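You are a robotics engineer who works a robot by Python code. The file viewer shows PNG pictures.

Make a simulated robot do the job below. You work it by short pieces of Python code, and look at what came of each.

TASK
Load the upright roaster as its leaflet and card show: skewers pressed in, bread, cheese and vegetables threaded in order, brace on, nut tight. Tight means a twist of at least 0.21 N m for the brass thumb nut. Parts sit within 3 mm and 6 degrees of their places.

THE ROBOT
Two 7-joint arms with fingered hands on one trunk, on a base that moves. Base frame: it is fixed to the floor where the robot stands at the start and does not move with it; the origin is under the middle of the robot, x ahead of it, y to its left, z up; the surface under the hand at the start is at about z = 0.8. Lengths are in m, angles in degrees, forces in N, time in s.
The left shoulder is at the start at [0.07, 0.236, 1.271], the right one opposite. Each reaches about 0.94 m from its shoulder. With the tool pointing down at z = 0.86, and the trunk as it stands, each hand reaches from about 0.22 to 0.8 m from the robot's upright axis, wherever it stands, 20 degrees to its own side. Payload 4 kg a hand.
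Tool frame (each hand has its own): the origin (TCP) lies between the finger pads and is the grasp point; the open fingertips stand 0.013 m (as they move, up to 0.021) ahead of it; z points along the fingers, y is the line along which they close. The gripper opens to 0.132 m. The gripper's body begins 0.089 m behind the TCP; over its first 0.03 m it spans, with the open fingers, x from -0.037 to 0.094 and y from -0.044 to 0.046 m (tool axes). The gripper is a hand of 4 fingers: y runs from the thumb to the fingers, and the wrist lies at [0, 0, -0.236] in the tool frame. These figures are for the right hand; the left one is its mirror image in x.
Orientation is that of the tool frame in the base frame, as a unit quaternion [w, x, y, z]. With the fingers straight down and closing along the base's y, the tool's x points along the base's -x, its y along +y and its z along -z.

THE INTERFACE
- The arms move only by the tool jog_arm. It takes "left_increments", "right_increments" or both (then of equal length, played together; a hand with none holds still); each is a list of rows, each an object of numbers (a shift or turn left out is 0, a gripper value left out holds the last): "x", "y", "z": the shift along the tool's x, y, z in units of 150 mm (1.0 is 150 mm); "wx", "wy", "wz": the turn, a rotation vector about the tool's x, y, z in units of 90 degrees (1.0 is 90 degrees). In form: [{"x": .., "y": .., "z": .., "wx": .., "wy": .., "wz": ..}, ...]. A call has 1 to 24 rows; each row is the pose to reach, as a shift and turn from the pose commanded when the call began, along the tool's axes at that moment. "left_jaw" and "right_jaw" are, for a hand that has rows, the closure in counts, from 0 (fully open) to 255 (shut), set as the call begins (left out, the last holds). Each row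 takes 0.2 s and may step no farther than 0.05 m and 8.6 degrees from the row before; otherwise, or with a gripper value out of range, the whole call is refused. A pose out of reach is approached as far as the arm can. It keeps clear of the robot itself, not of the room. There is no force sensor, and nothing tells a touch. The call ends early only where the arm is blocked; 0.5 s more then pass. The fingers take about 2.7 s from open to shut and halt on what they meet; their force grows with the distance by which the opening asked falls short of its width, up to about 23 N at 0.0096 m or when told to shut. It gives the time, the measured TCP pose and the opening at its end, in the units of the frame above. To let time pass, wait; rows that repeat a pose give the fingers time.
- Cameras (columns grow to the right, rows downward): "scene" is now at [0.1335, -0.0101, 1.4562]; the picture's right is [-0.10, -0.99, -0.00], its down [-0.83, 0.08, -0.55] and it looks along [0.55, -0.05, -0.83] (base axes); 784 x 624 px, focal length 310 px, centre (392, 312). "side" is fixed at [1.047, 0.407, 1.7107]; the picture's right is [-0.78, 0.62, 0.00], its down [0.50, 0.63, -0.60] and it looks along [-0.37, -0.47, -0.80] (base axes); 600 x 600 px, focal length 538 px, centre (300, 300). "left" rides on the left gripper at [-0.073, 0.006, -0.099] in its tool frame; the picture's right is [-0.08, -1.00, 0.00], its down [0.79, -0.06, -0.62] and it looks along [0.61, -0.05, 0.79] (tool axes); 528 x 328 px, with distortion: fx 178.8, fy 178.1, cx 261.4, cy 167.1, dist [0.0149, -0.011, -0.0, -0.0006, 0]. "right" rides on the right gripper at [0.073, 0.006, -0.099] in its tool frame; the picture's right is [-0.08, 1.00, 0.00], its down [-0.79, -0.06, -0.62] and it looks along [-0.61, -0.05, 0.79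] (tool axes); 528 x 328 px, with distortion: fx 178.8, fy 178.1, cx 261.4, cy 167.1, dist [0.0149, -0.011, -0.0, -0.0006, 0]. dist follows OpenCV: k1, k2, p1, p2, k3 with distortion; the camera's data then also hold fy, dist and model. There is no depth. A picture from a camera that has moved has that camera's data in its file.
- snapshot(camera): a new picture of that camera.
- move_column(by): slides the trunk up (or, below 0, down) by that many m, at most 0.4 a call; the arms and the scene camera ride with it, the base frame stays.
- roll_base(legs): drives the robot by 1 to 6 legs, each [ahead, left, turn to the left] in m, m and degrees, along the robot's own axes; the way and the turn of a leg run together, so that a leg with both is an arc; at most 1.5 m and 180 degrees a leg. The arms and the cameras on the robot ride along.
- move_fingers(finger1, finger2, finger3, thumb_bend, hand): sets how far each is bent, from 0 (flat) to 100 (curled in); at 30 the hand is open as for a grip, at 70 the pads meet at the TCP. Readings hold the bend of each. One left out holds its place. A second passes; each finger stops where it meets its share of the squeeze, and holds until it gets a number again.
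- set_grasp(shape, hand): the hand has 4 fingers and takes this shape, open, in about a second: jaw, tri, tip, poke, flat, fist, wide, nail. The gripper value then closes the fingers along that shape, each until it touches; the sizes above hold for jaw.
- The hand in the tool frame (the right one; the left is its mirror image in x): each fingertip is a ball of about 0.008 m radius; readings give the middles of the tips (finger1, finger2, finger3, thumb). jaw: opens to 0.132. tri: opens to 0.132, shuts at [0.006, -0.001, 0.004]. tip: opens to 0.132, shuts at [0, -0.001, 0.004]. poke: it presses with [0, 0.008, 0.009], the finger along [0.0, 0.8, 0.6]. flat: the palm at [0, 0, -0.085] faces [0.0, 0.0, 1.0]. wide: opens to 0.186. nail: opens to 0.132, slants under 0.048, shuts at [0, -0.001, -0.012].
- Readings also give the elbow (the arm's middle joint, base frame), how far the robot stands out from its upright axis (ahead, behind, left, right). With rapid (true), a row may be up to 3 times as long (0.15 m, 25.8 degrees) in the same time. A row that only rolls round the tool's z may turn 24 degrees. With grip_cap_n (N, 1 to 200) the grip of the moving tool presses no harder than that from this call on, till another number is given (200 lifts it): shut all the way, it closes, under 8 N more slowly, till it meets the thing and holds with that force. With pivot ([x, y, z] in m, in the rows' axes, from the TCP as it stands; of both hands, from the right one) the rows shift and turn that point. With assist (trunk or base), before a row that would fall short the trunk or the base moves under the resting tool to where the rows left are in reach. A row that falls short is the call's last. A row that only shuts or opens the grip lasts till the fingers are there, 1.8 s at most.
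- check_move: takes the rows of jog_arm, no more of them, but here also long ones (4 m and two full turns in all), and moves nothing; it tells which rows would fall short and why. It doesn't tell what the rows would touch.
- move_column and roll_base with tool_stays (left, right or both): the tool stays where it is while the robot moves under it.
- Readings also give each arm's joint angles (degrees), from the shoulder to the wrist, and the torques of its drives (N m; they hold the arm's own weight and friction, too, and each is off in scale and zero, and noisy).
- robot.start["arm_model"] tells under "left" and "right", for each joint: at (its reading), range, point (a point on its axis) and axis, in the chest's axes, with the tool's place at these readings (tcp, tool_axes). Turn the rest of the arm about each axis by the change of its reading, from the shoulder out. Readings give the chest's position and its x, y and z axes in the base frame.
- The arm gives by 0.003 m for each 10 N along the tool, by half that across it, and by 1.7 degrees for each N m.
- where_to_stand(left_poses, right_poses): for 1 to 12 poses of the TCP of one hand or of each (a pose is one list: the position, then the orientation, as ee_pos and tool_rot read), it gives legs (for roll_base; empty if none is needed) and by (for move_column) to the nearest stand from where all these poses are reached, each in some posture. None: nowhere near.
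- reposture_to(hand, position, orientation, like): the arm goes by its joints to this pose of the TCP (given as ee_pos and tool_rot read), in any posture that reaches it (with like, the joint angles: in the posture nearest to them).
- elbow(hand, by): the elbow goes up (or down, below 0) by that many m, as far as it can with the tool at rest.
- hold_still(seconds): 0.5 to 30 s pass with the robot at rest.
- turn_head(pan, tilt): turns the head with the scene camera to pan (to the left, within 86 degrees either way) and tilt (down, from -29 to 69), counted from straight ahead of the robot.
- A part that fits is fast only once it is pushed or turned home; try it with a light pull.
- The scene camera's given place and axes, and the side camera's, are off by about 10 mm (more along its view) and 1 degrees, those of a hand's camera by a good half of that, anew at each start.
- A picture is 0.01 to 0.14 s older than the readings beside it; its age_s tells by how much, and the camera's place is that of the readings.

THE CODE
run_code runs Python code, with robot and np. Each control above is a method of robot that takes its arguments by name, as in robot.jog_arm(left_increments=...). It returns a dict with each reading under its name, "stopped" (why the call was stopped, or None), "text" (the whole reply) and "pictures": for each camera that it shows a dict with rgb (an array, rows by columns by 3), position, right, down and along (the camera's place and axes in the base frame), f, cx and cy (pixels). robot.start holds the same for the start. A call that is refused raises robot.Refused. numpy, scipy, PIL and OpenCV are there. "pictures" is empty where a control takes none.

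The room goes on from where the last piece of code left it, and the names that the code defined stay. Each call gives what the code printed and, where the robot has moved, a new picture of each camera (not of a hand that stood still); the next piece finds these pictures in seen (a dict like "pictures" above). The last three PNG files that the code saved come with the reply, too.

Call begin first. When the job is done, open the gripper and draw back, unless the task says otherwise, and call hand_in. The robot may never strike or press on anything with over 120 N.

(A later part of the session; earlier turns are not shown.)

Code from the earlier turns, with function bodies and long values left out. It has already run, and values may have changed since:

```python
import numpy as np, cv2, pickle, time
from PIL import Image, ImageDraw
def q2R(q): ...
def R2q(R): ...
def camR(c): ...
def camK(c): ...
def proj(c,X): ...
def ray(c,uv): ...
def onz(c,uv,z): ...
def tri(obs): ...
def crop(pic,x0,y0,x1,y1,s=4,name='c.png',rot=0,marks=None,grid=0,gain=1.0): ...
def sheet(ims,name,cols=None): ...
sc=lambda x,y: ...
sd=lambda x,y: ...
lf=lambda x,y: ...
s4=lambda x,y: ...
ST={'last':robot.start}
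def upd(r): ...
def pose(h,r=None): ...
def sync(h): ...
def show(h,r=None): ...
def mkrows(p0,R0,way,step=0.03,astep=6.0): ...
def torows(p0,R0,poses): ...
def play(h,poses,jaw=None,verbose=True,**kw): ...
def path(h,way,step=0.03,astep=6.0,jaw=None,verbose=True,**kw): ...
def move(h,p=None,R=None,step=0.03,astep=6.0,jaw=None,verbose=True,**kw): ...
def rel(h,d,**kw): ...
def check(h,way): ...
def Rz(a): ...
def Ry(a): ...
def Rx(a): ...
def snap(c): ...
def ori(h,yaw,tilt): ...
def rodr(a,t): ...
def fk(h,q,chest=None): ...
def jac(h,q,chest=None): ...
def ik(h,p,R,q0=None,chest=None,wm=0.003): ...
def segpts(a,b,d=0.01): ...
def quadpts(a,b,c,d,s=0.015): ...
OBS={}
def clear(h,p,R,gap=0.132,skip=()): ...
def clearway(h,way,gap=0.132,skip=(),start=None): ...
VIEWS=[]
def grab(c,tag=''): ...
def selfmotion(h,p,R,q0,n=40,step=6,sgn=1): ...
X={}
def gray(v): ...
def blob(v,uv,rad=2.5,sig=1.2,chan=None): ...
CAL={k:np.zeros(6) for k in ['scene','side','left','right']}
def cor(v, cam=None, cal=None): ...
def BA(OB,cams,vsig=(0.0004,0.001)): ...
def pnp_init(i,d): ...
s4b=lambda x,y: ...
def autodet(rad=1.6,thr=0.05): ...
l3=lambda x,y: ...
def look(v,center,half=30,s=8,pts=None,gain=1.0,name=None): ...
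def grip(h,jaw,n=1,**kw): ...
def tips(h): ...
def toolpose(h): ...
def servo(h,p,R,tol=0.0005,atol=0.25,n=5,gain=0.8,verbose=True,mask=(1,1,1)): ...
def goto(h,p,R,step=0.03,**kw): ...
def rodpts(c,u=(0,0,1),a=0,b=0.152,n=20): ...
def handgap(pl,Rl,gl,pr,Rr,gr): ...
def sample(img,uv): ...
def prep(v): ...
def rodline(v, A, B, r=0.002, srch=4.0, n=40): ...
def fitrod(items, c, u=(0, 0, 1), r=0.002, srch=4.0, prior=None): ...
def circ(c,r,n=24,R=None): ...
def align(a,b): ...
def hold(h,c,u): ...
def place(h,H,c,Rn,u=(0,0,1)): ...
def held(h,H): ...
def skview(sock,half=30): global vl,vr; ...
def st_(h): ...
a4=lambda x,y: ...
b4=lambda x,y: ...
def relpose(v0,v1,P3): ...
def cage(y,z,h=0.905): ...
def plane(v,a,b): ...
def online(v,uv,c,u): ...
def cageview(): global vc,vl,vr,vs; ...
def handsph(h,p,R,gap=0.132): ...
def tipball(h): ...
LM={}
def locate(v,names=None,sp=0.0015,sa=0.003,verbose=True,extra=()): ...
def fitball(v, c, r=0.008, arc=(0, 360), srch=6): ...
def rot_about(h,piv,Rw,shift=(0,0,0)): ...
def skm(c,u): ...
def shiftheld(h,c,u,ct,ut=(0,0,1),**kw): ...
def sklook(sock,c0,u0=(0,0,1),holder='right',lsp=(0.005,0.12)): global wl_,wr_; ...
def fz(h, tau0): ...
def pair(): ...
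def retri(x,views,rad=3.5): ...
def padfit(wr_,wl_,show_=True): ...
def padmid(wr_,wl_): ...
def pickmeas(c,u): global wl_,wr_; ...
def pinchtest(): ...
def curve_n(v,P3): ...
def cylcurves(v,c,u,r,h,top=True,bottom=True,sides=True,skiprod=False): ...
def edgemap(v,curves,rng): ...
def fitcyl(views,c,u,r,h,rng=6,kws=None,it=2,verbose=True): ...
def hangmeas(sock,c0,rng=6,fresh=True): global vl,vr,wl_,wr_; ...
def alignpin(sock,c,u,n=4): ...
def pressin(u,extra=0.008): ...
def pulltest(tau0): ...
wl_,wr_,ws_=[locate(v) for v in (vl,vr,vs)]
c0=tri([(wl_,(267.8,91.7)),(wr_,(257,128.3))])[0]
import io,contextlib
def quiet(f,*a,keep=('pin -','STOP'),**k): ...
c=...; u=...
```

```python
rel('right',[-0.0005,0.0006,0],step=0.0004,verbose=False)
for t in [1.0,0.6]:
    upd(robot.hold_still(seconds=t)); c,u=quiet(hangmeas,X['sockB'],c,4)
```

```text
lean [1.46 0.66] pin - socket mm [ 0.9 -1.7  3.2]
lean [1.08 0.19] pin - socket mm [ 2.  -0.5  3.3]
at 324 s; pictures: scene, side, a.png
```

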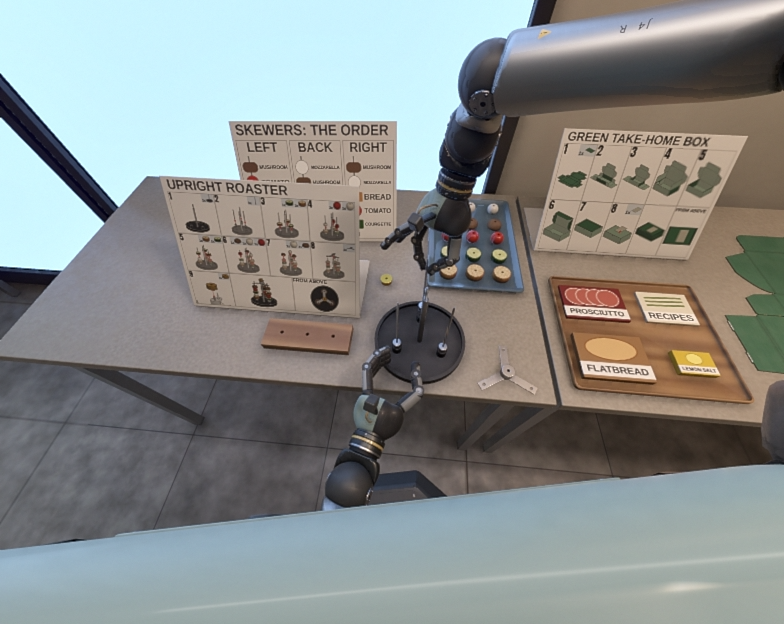

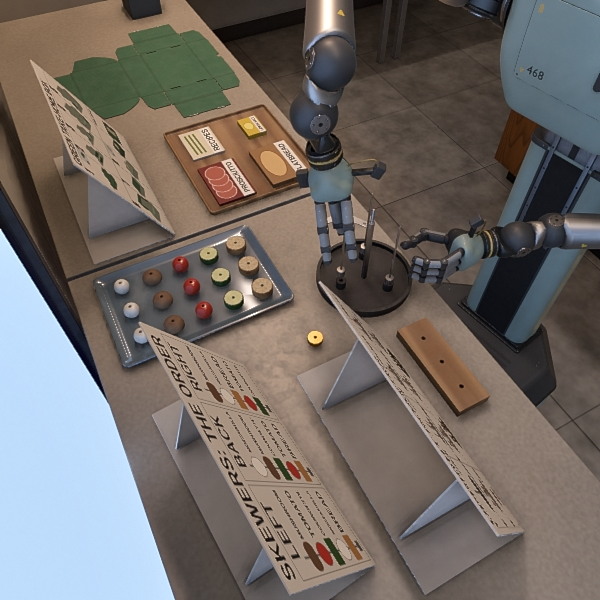

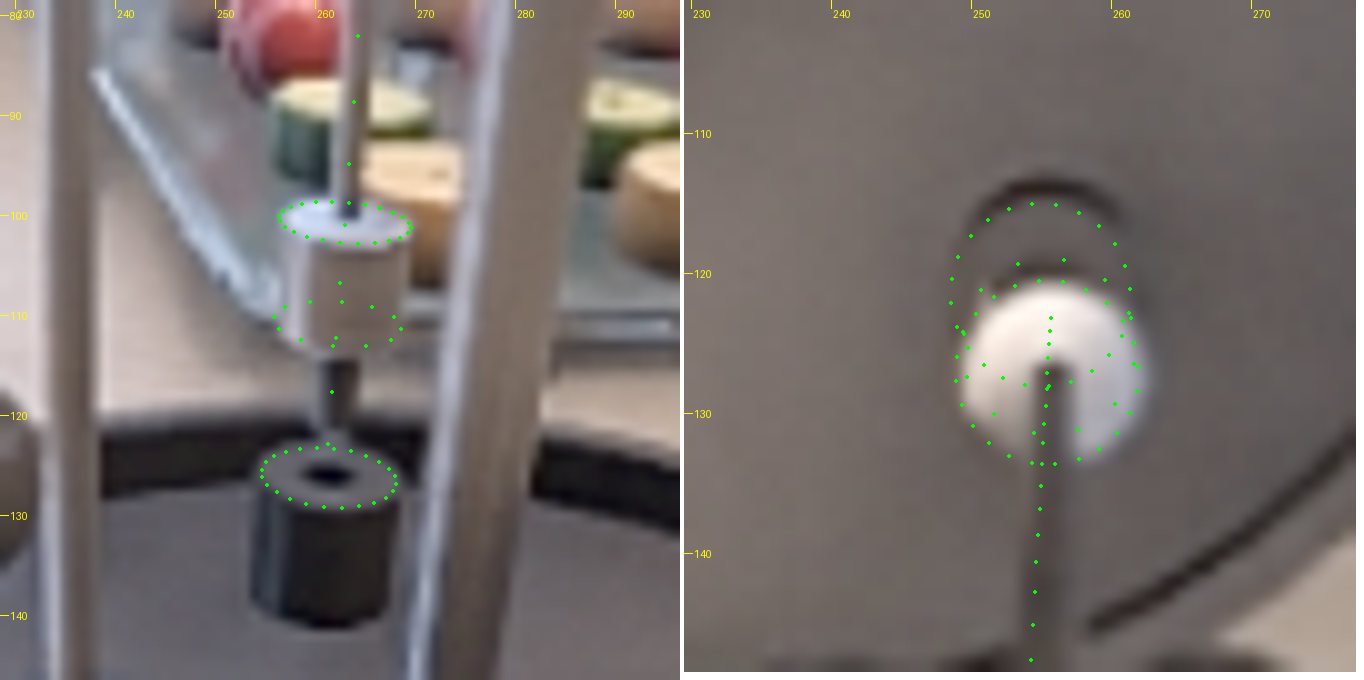

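```python
rel('right',[-0.0005,0.0005,-0.002],step=0.0007,verbose=False)
upd(robot.hold_still(seconds=0.5)); c,u=quiet(hangmeas,X['sockB'],c-[0,0,.002],4)
e=c-u*.033-X['sockB']
if np.linalg.norm(e[:2])<0.0018:
    rel('right',[0,0,-0.007],step=0.0015); c,u=quiet(hangmeas,X['sockB'],c-[0,0,.007],4)
```

```text
lean [1.41 0.31] pin - socket mm [ 0.1 -1.6  0.8]
right t 326.5 p [ 0.5301 -0.1128  0.9843] err mm [-1.8 -0.   1.7] deg [-0.06  0.22 -0.03] gap 0.0001 q [113.2, 27.0, -121.1, 93.9, -60.7, 32.9, 113.3] stop None
lean [ 1.43 -0.24] pin - socket mm [-1.  1. -5.]
at 327 s; pictures: scene, right, side, a.png
```

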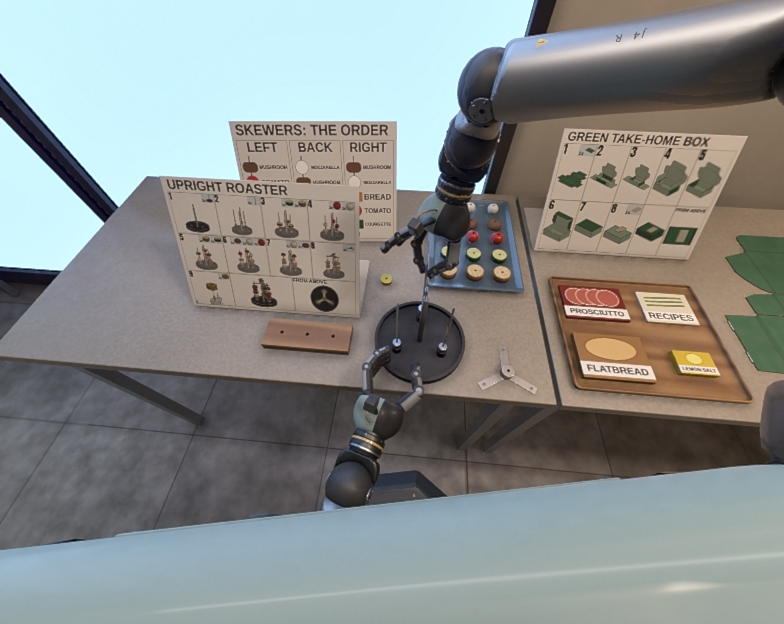

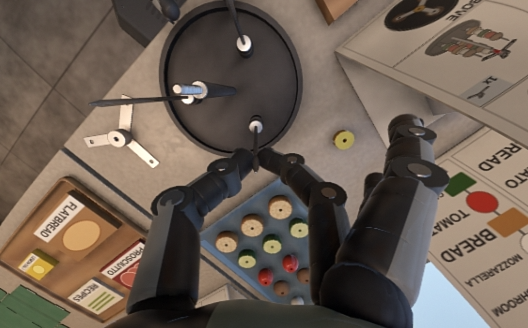

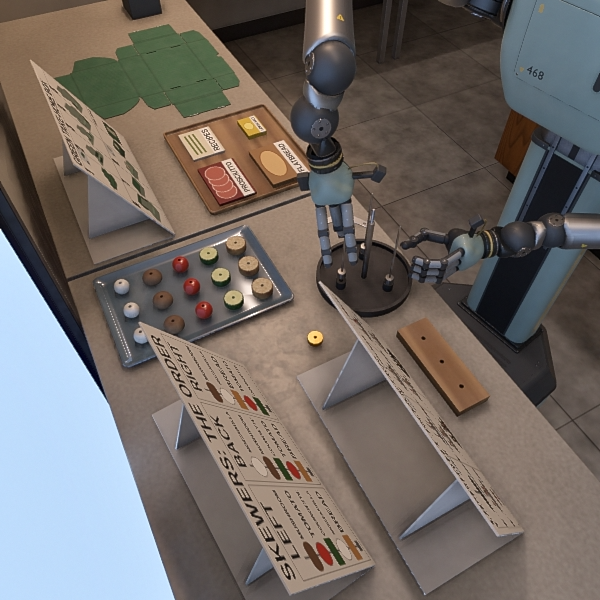

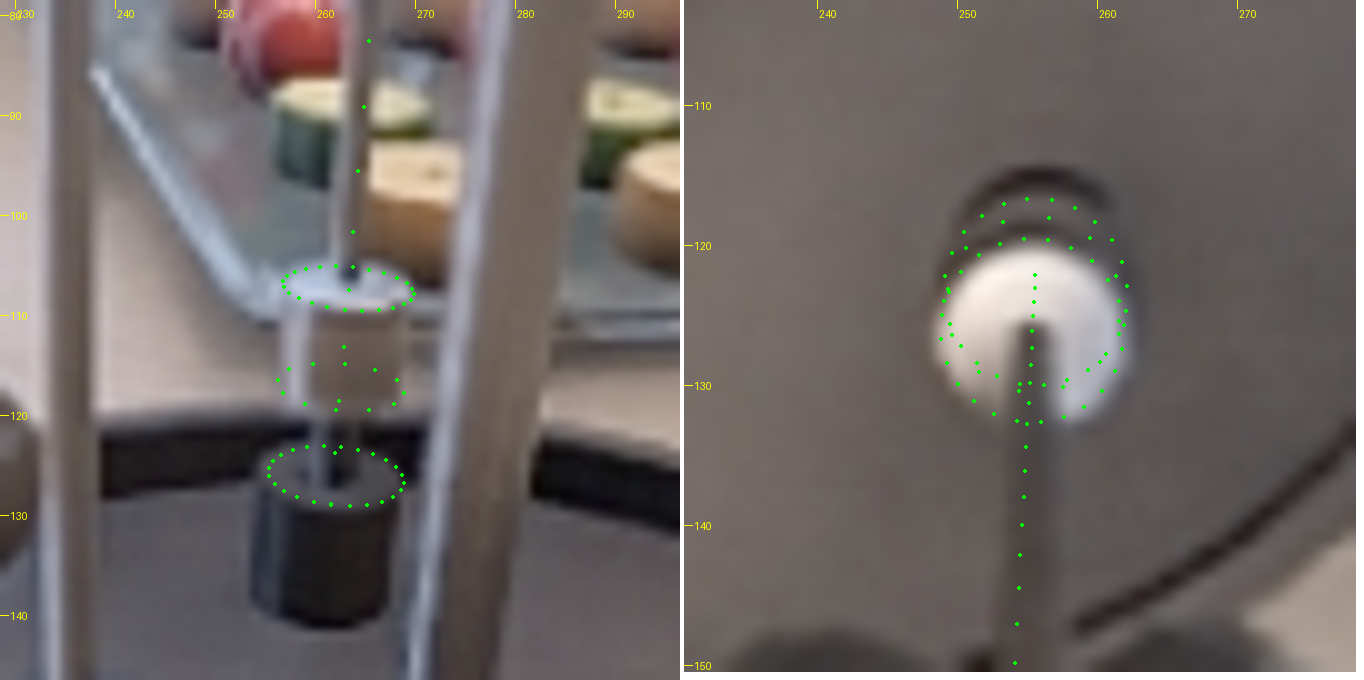

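```python
def pair(): return [crop(grab('left'),240,95,290,150,6,None,gain=1.4,grid=10),crop(grab('right'),230,135,280,190,6,None,gain=1.6,grid=10)]
tau0=np.array(ST['last']['right_joint torques']); ims=[]
for d in [(-0.002,0.0003,-0.005),(0,0,-0.007),(0,0,-0.009),(0,0,0.005),(0,0,0.004),(0,0,0.004)]:
    rel('right',d,step=0.002); print(fz('right',tau0)); ims+=pair()
sheet(ims,'a.png',6)
```

```text
right t 327.4 p [ 0.529  -0.1122  0.9791] err mm [-0.9  0.3  1.5] deg [ 0.05 -0.07 -0.18] gap 0.0001 q [112.7, 27.2, -121.1, 94.3, -60.4, 32.2, 113.4] stop None
[ 1.   1.2 -0.8]
right t 328.5 p [ 0.5276 -0.113   0.9725] err mm [-2.3 -0.5  1.9] deg [ 0.1   0.05 -0.22] gap 0.0001 q [111.9, 27.1, -121.2, 94.2, -60.0, 31.6, 113.4] stop None
[ 0.6  1.4 -0.1]
right t 329.9 p [ 0.5283 -0.1137  0.9652] err mm [-1.6 -1.2  3.6] deg [ 0.05 -0.07 -0.18] gap 0.0001 q [111.1, 27.3, -121.3, 94.0, -59.7, 30.8, 113.2] stop None
[ 1.2 -1.   6. ]
right t 331.0 p [ 0.5289 -0.1136  0.9664] err mm [-1.  -1.1 -0.2] deg [ 0.05 -0.07 -0.18] gap 0.0001 q [111.3, 27.3, -121.1, 94.2, -60.0, 30.9, 113.2] stop None
[ 1.8 -1.4 -1.5]
right t 331.7 p [ 0.5292 -0.1135  0.9704] err mm [-0.7 -1.  -0.2] deg [-0.12  0.13 -0.14] gap 0.0001 q [111.6, 27.2, -120.9, 94.2, -60.3, 31.2, 113.3] stop None
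[ 1.3 -2.  -4.9]
right t 332.4 p [ 0.5286 -0.1138  0.9732] err mm [-1.3 -1.3 -1.4] deg [-0.12  0.13 -0.14] gap 0.0001 q [112.7, 27.0, -122.1, 94.7, -59.2, 31.9, 114.0] stop None
[ 2.9 -1.8 -5.2]
at 332 s; pictures: scene, right, left, side, a.png
```

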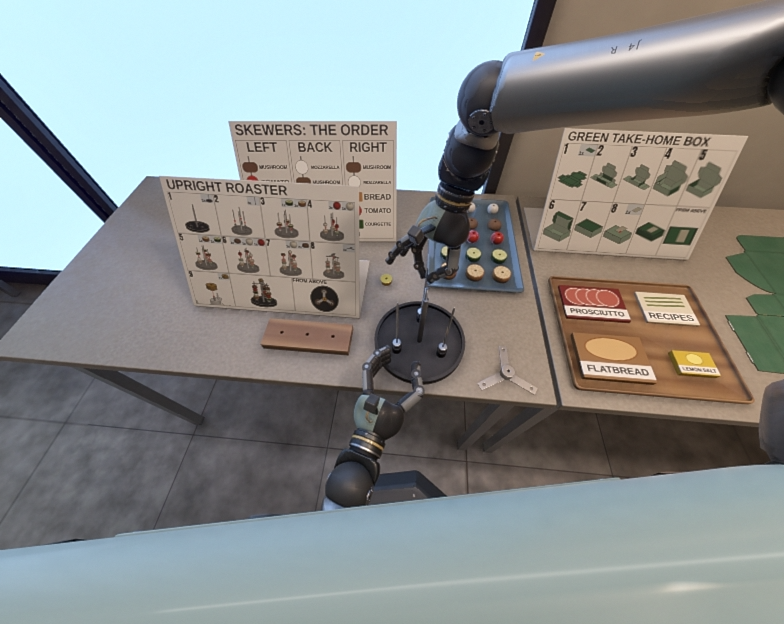

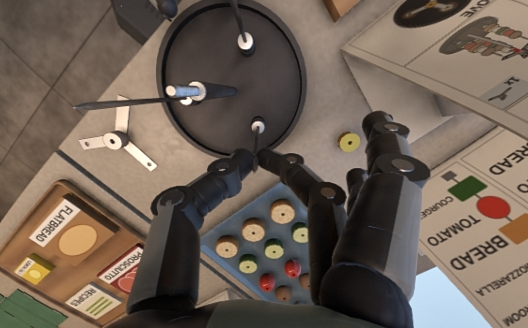

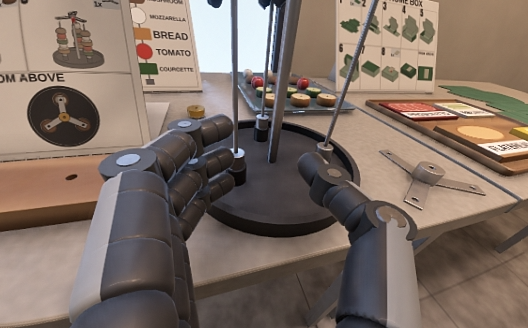

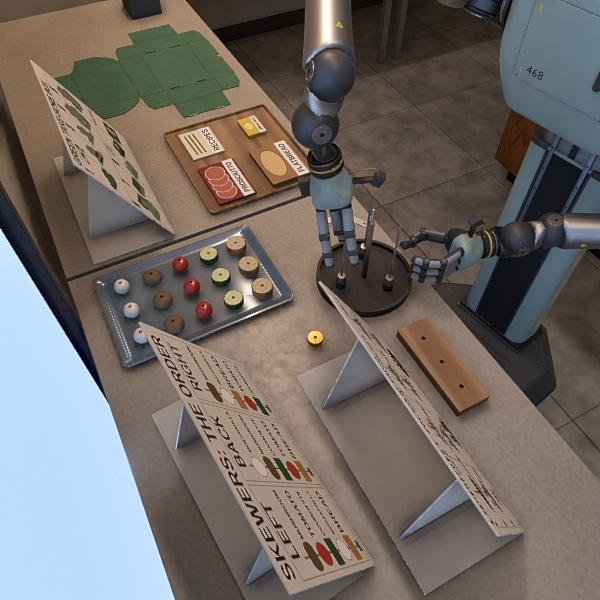

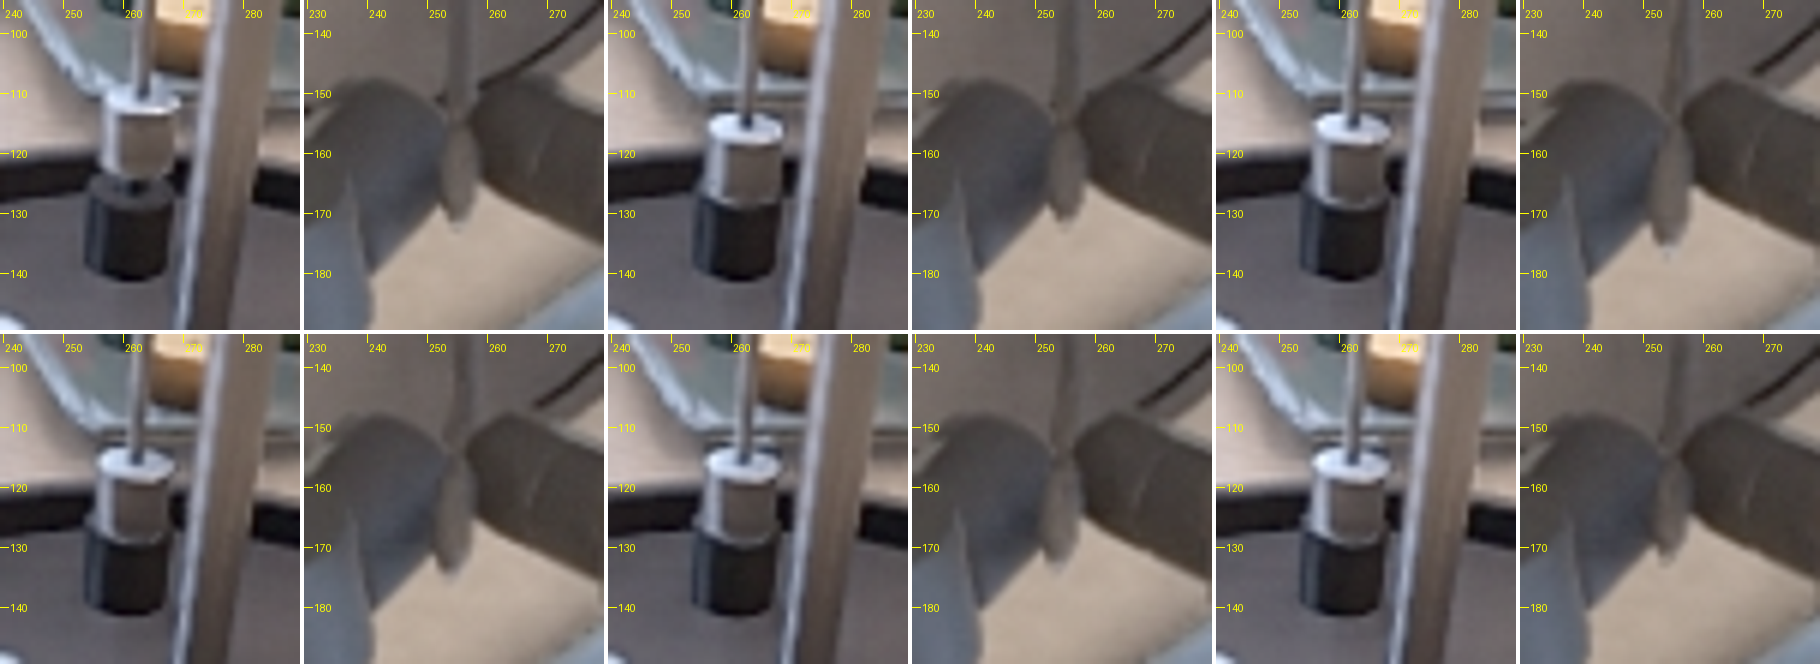

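```python
grip('right',190,grip_cap_n=6); rel('right',[0,0,0.09],step=0.015)
OBS['skB']=(segpts([0.5255,-0.1138,.8],[0.5255,-0.1138,.996]),0.003); LM.pop('sockB',None)
move('right',[0.56,-0.26,1.05],ori('right',150,0))
S0=cor(VIEWS[0]); L2=cor(VIEWS[6])
print('leg feet',onz(S0,(465,447),0),onz(S0,(487,449),0),onz(S0,(200,422),0))
for z in (0.05,0.15,0.25): print(z,[onz(S0,uv,z)[:2].round(3) for uv in [(358,474),(415,471),(333,504),(446,496)]])
print(ST['last']['stands out'])
sheet([crop(VIEWS[6],250,120,420,260,5,None,gain=1.5,grid=10),crop(VIEWS[0],300,390,560,520,3.5,None,gain=1.5,grid=20)],'a.png')
upd(robot.set_grasp(shape='tri',hand='right')); tips('right'); ims=[]
for j in [150,180,200]:
    grip('right',j); tips('right'); ims.append(crop(grab('right','fing'),130,60,430,300,2.5,None,gain=1.4))
sheet(ims,'b.png')
```

```text
right t 335.9 p [ 0.5289 -0.1136  1.0656] err mm [-1.  -1.1  1. ] deg [-0.12  0.13 -0.14] gap 0.0327 q [121.7, 27.0, -119.6, 93.8, -65.9, 40.7, 112.8] stop None
right t 338.0 p [ 0.5576 -0.2589  1.0517] err mm [-2.4  1.1  1.7] deg [ 0.19 -0.17 -0.27] gap 0.0327 q [128.9, 34.8, -131.9, 97.6, -68.4, 28.4, 86.9] stop None
leg feet [ 0.3558 -0.3488  0.    ] [ 0.3385 -0.4422  0.    ] [0.5781 0.8267 0.    ]
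0.05 [array([0.291, 0.115]), array([ 0.279, -0.115]), array([0.198, 0.215]), array([ 0.181, -0.223])]
0.15 [array([0.28 , 0.106]), array([ 0.269, -0.107]), array([0.193, 0.199]), array([ 0.178, -0.208])]
0.25 [array([0.269, 0.098]), array([ 0.259, -0.1  ]), array([0.189, 0.183]), array([ 0.175, -0.192])]
[0.642, 0.288, 0.387, 0.5]
right gap 0.1317 bend [27.0, 31.0, 2.0, 31.0] tips [[23.0, 74.5, 7.0], [-0.4, 72.7, 6.4], [-23.1, 101.6, -11.4], [0.2, -71.9, 6.7]]
right gap 0.0551 bend [54.0, 54.0, 3.0, 53.0] tips [[22.5, 33.9, 4.5], [-0.1, 34.7, 4.1], [-22.9, 100.8, -11.3], [0.6, -38.2, 3.9]]
right gap 0.039 bend [58.0, 58.0, 0.0, 58.0] tips [[23.0, 26.6, 5.0], [0.1, 27.5, 5.4], [-22.8, 102.5, -12.6], [-0.2, -29.1, 3.2]]
right gap 0.0278 bend [62.0, 62.0, 3.0, 61.0] tips [[22.7, 21.3, 5.2], [-0.1, 21.3, 5.0], [-22.8, 100.4, -8.8], [-0.6, -22.7, 3.2]]
at 344 s; pictures: scene, right, side, a.png
```

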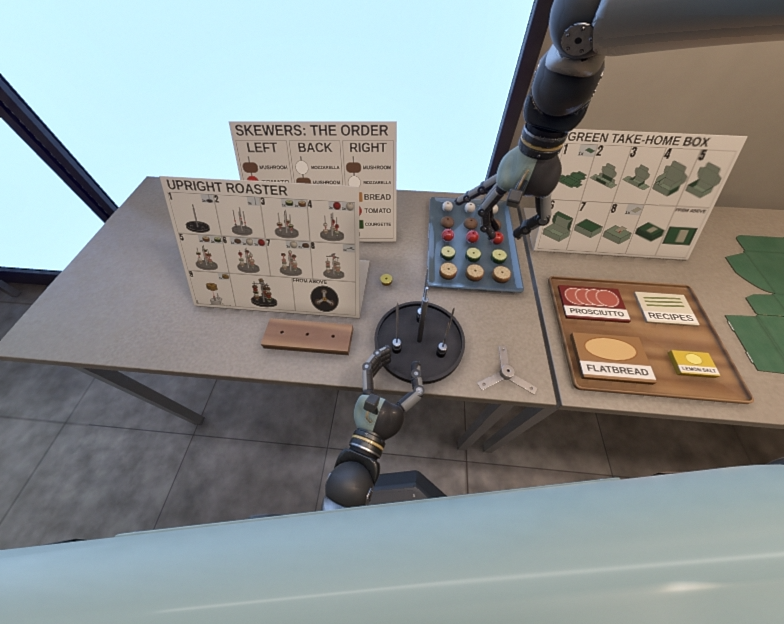

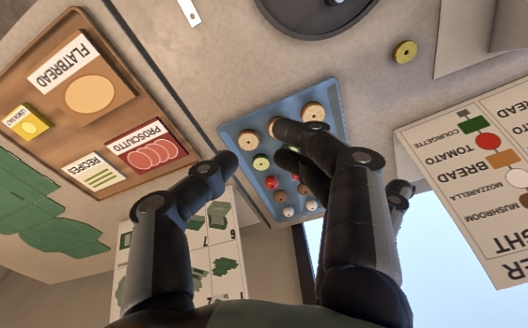

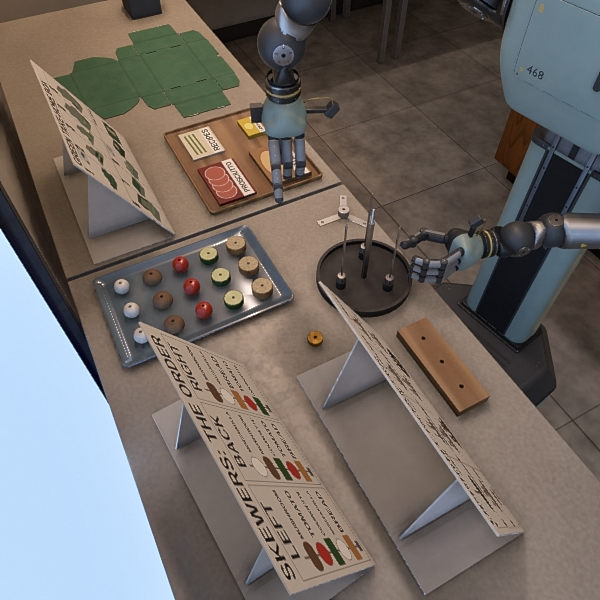

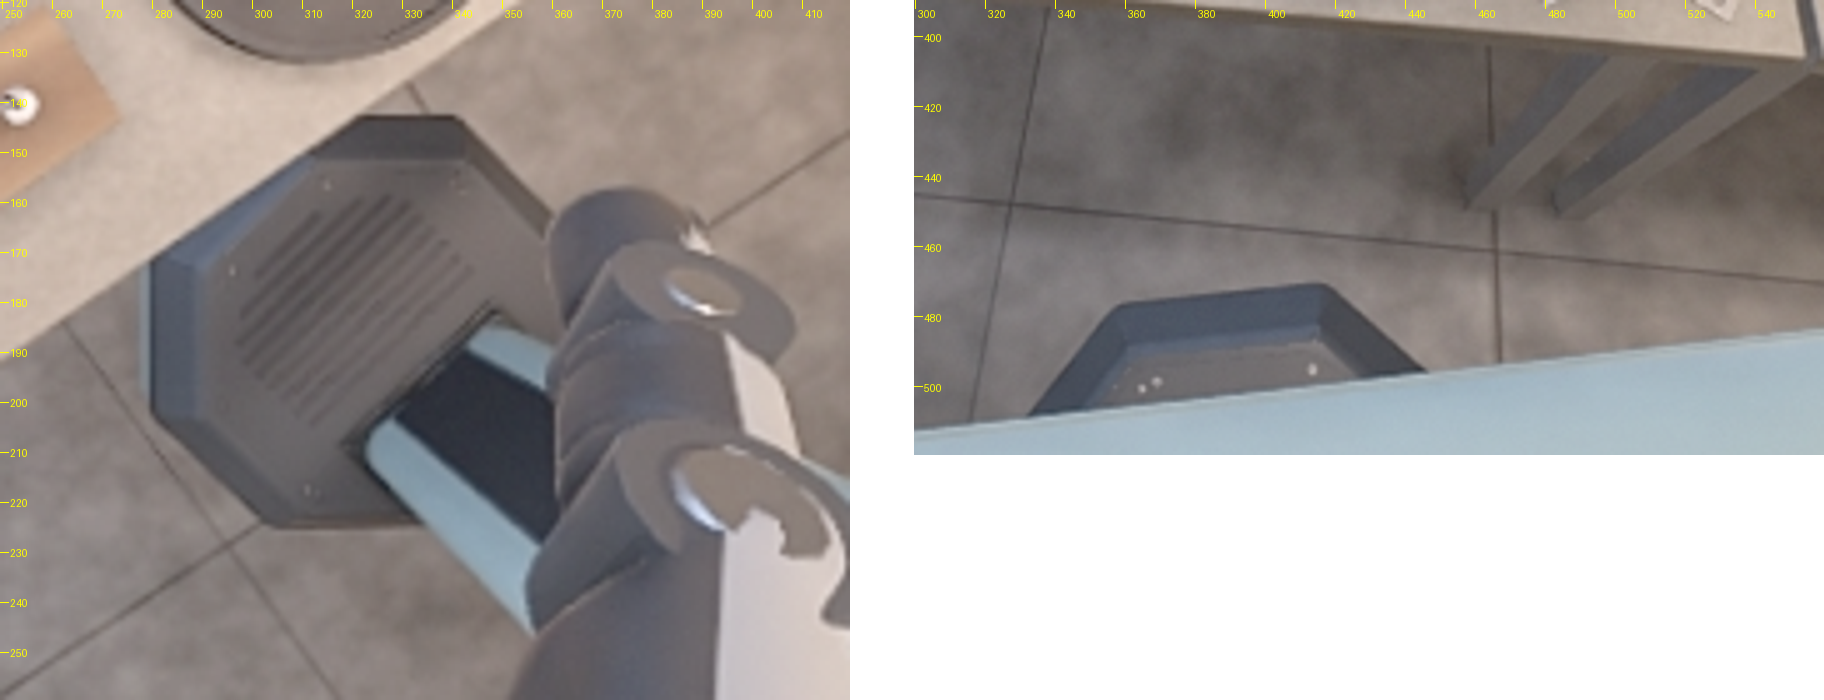

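```python
import inspect
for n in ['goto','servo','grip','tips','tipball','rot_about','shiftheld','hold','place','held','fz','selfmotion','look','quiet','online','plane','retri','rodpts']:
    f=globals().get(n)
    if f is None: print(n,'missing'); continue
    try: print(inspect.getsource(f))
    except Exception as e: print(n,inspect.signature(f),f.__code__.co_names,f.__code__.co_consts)
print({k:np.round(v,4) for k,v in CAL.items()})
print(LM.keys(), X.keys())
print(ST['last']['text'])
vs=grab('scene'); vd=grab('side')
Image.fromarray(vs['rgb']).resize((1568,1248),Image.BICUBIC).save('s1.png'); Image.fromarray(vd['rgb']).resize((1200,1200),Image.BICUBIC).save('s2.png')
```

```text
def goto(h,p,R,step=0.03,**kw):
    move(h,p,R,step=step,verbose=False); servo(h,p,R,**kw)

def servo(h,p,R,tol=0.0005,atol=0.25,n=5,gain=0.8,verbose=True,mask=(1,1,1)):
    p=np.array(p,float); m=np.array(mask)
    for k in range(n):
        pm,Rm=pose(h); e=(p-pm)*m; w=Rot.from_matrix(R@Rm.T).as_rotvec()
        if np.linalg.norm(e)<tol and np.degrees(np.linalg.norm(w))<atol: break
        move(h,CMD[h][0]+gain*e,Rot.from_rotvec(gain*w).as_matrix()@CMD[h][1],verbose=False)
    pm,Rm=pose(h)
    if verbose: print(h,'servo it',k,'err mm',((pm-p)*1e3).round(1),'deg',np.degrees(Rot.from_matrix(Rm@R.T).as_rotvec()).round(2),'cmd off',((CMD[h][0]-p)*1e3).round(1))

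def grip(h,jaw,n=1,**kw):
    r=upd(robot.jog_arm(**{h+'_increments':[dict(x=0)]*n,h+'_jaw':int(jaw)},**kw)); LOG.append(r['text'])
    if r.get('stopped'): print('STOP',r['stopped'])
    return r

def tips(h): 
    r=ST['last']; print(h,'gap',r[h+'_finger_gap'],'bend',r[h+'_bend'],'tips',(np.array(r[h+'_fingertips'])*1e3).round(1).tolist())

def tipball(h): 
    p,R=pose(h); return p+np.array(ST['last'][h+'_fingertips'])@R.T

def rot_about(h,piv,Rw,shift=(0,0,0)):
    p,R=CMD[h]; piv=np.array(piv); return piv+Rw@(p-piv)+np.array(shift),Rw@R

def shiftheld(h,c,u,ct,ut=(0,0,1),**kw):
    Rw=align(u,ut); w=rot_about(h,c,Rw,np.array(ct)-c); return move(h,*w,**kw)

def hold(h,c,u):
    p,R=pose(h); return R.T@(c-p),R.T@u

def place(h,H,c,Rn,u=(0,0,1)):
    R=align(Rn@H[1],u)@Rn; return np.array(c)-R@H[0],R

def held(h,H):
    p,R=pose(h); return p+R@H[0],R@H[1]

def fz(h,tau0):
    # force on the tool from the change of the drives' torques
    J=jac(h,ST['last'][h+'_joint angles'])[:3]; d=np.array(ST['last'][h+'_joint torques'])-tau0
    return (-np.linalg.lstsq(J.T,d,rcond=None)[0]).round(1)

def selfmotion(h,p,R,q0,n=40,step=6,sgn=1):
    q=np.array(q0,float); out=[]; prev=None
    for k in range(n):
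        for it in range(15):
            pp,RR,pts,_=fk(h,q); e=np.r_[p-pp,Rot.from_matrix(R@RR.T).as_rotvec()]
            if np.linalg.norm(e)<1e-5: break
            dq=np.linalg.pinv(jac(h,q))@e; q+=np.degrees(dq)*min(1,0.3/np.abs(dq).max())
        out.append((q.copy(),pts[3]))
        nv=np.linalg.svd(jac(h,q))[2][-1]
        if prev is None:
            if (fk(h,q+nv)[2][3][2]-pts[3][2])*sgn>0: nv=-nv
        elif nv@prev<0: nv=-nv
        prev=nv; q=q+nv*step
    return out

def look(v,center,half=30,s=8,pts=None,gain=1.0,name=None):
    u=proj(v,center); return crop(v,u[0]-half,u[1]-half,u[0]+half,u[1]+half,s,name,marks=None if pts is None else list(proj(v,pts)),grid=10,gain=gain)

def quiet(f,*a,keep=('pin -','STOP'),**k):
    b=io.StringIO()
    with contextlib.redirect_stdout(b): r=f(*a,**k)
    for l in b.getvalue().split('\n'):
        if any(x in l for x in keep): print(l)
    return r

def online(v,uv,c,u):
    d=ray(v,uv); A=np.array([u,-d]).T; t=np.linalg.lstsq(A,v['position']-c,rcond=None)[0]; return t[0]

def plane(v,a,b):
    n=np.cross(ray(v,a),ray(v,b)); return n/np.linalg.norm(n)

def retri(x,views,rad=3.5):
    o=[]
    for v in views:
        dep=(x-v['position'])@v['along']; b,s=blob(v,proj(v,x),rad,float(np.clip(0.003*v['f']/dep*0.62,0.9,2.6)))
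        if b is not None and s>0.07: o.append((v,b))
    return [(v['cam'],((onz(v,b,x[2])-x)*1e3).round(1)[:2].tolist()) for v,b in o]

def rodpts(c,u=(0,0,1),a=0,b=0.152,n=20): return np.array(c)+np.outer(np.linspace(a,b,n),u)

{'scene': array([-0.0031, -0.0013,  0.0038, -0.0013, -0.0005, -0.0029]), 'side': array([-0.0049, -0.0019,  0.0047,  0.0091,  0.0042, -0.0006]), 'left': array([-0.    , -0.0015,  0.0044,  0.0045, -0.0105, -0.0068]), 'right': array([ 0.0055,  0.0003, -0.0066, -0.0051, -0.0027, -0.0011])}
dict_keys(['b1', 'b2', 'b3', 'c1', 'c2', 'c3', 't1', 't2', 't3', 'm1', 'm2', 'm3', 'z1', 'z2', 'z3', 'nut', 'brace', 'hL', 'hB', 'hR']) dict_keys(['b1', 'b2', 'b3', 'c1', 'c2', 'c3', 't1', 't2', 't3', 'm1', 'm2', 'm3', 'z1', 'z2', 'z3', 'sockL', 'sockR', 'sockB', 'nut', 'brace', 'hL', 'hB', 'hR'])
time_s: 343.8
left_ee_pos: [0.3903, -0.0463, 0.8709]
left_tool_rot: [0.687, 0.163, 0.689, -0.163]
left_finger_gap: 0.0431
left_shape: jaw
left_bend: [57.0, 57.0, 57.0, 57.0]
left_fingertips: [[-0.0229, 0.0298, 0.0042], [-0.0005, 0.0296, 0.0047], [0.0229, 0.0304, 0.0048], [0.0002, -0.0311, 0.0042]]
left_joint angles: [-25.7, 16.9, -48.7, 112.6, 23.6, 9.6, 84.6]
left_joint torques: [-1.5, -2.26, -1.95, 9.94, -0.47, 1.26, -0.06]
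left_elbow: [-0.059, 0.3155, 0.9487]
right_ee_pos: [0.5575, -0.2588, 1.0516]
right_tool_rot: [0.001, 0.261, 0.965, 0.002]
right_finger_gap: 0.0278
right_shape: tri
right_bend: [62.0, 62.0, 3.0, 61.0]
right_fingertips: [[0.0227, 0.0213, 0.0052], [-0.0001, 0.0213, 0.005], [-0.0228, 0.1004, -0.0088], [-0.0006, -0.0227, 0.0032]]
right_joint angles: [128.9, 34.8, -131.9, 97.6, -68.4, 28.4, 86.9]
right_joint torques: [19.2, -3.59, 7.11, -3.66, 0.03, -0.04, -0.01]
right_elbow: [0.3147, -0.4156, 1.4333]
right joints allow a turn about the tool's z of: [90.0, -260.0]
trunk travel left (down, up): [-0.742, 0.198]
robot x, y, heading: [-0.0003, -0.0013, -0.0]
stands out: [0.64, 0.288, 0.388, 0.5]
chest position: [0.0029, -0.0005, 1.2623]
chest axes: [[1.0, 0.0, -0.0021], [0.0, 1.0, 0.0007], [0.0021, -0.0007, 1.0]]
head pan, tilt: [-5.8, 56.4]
at 344 s; pictures: s1.png, s2.png
```

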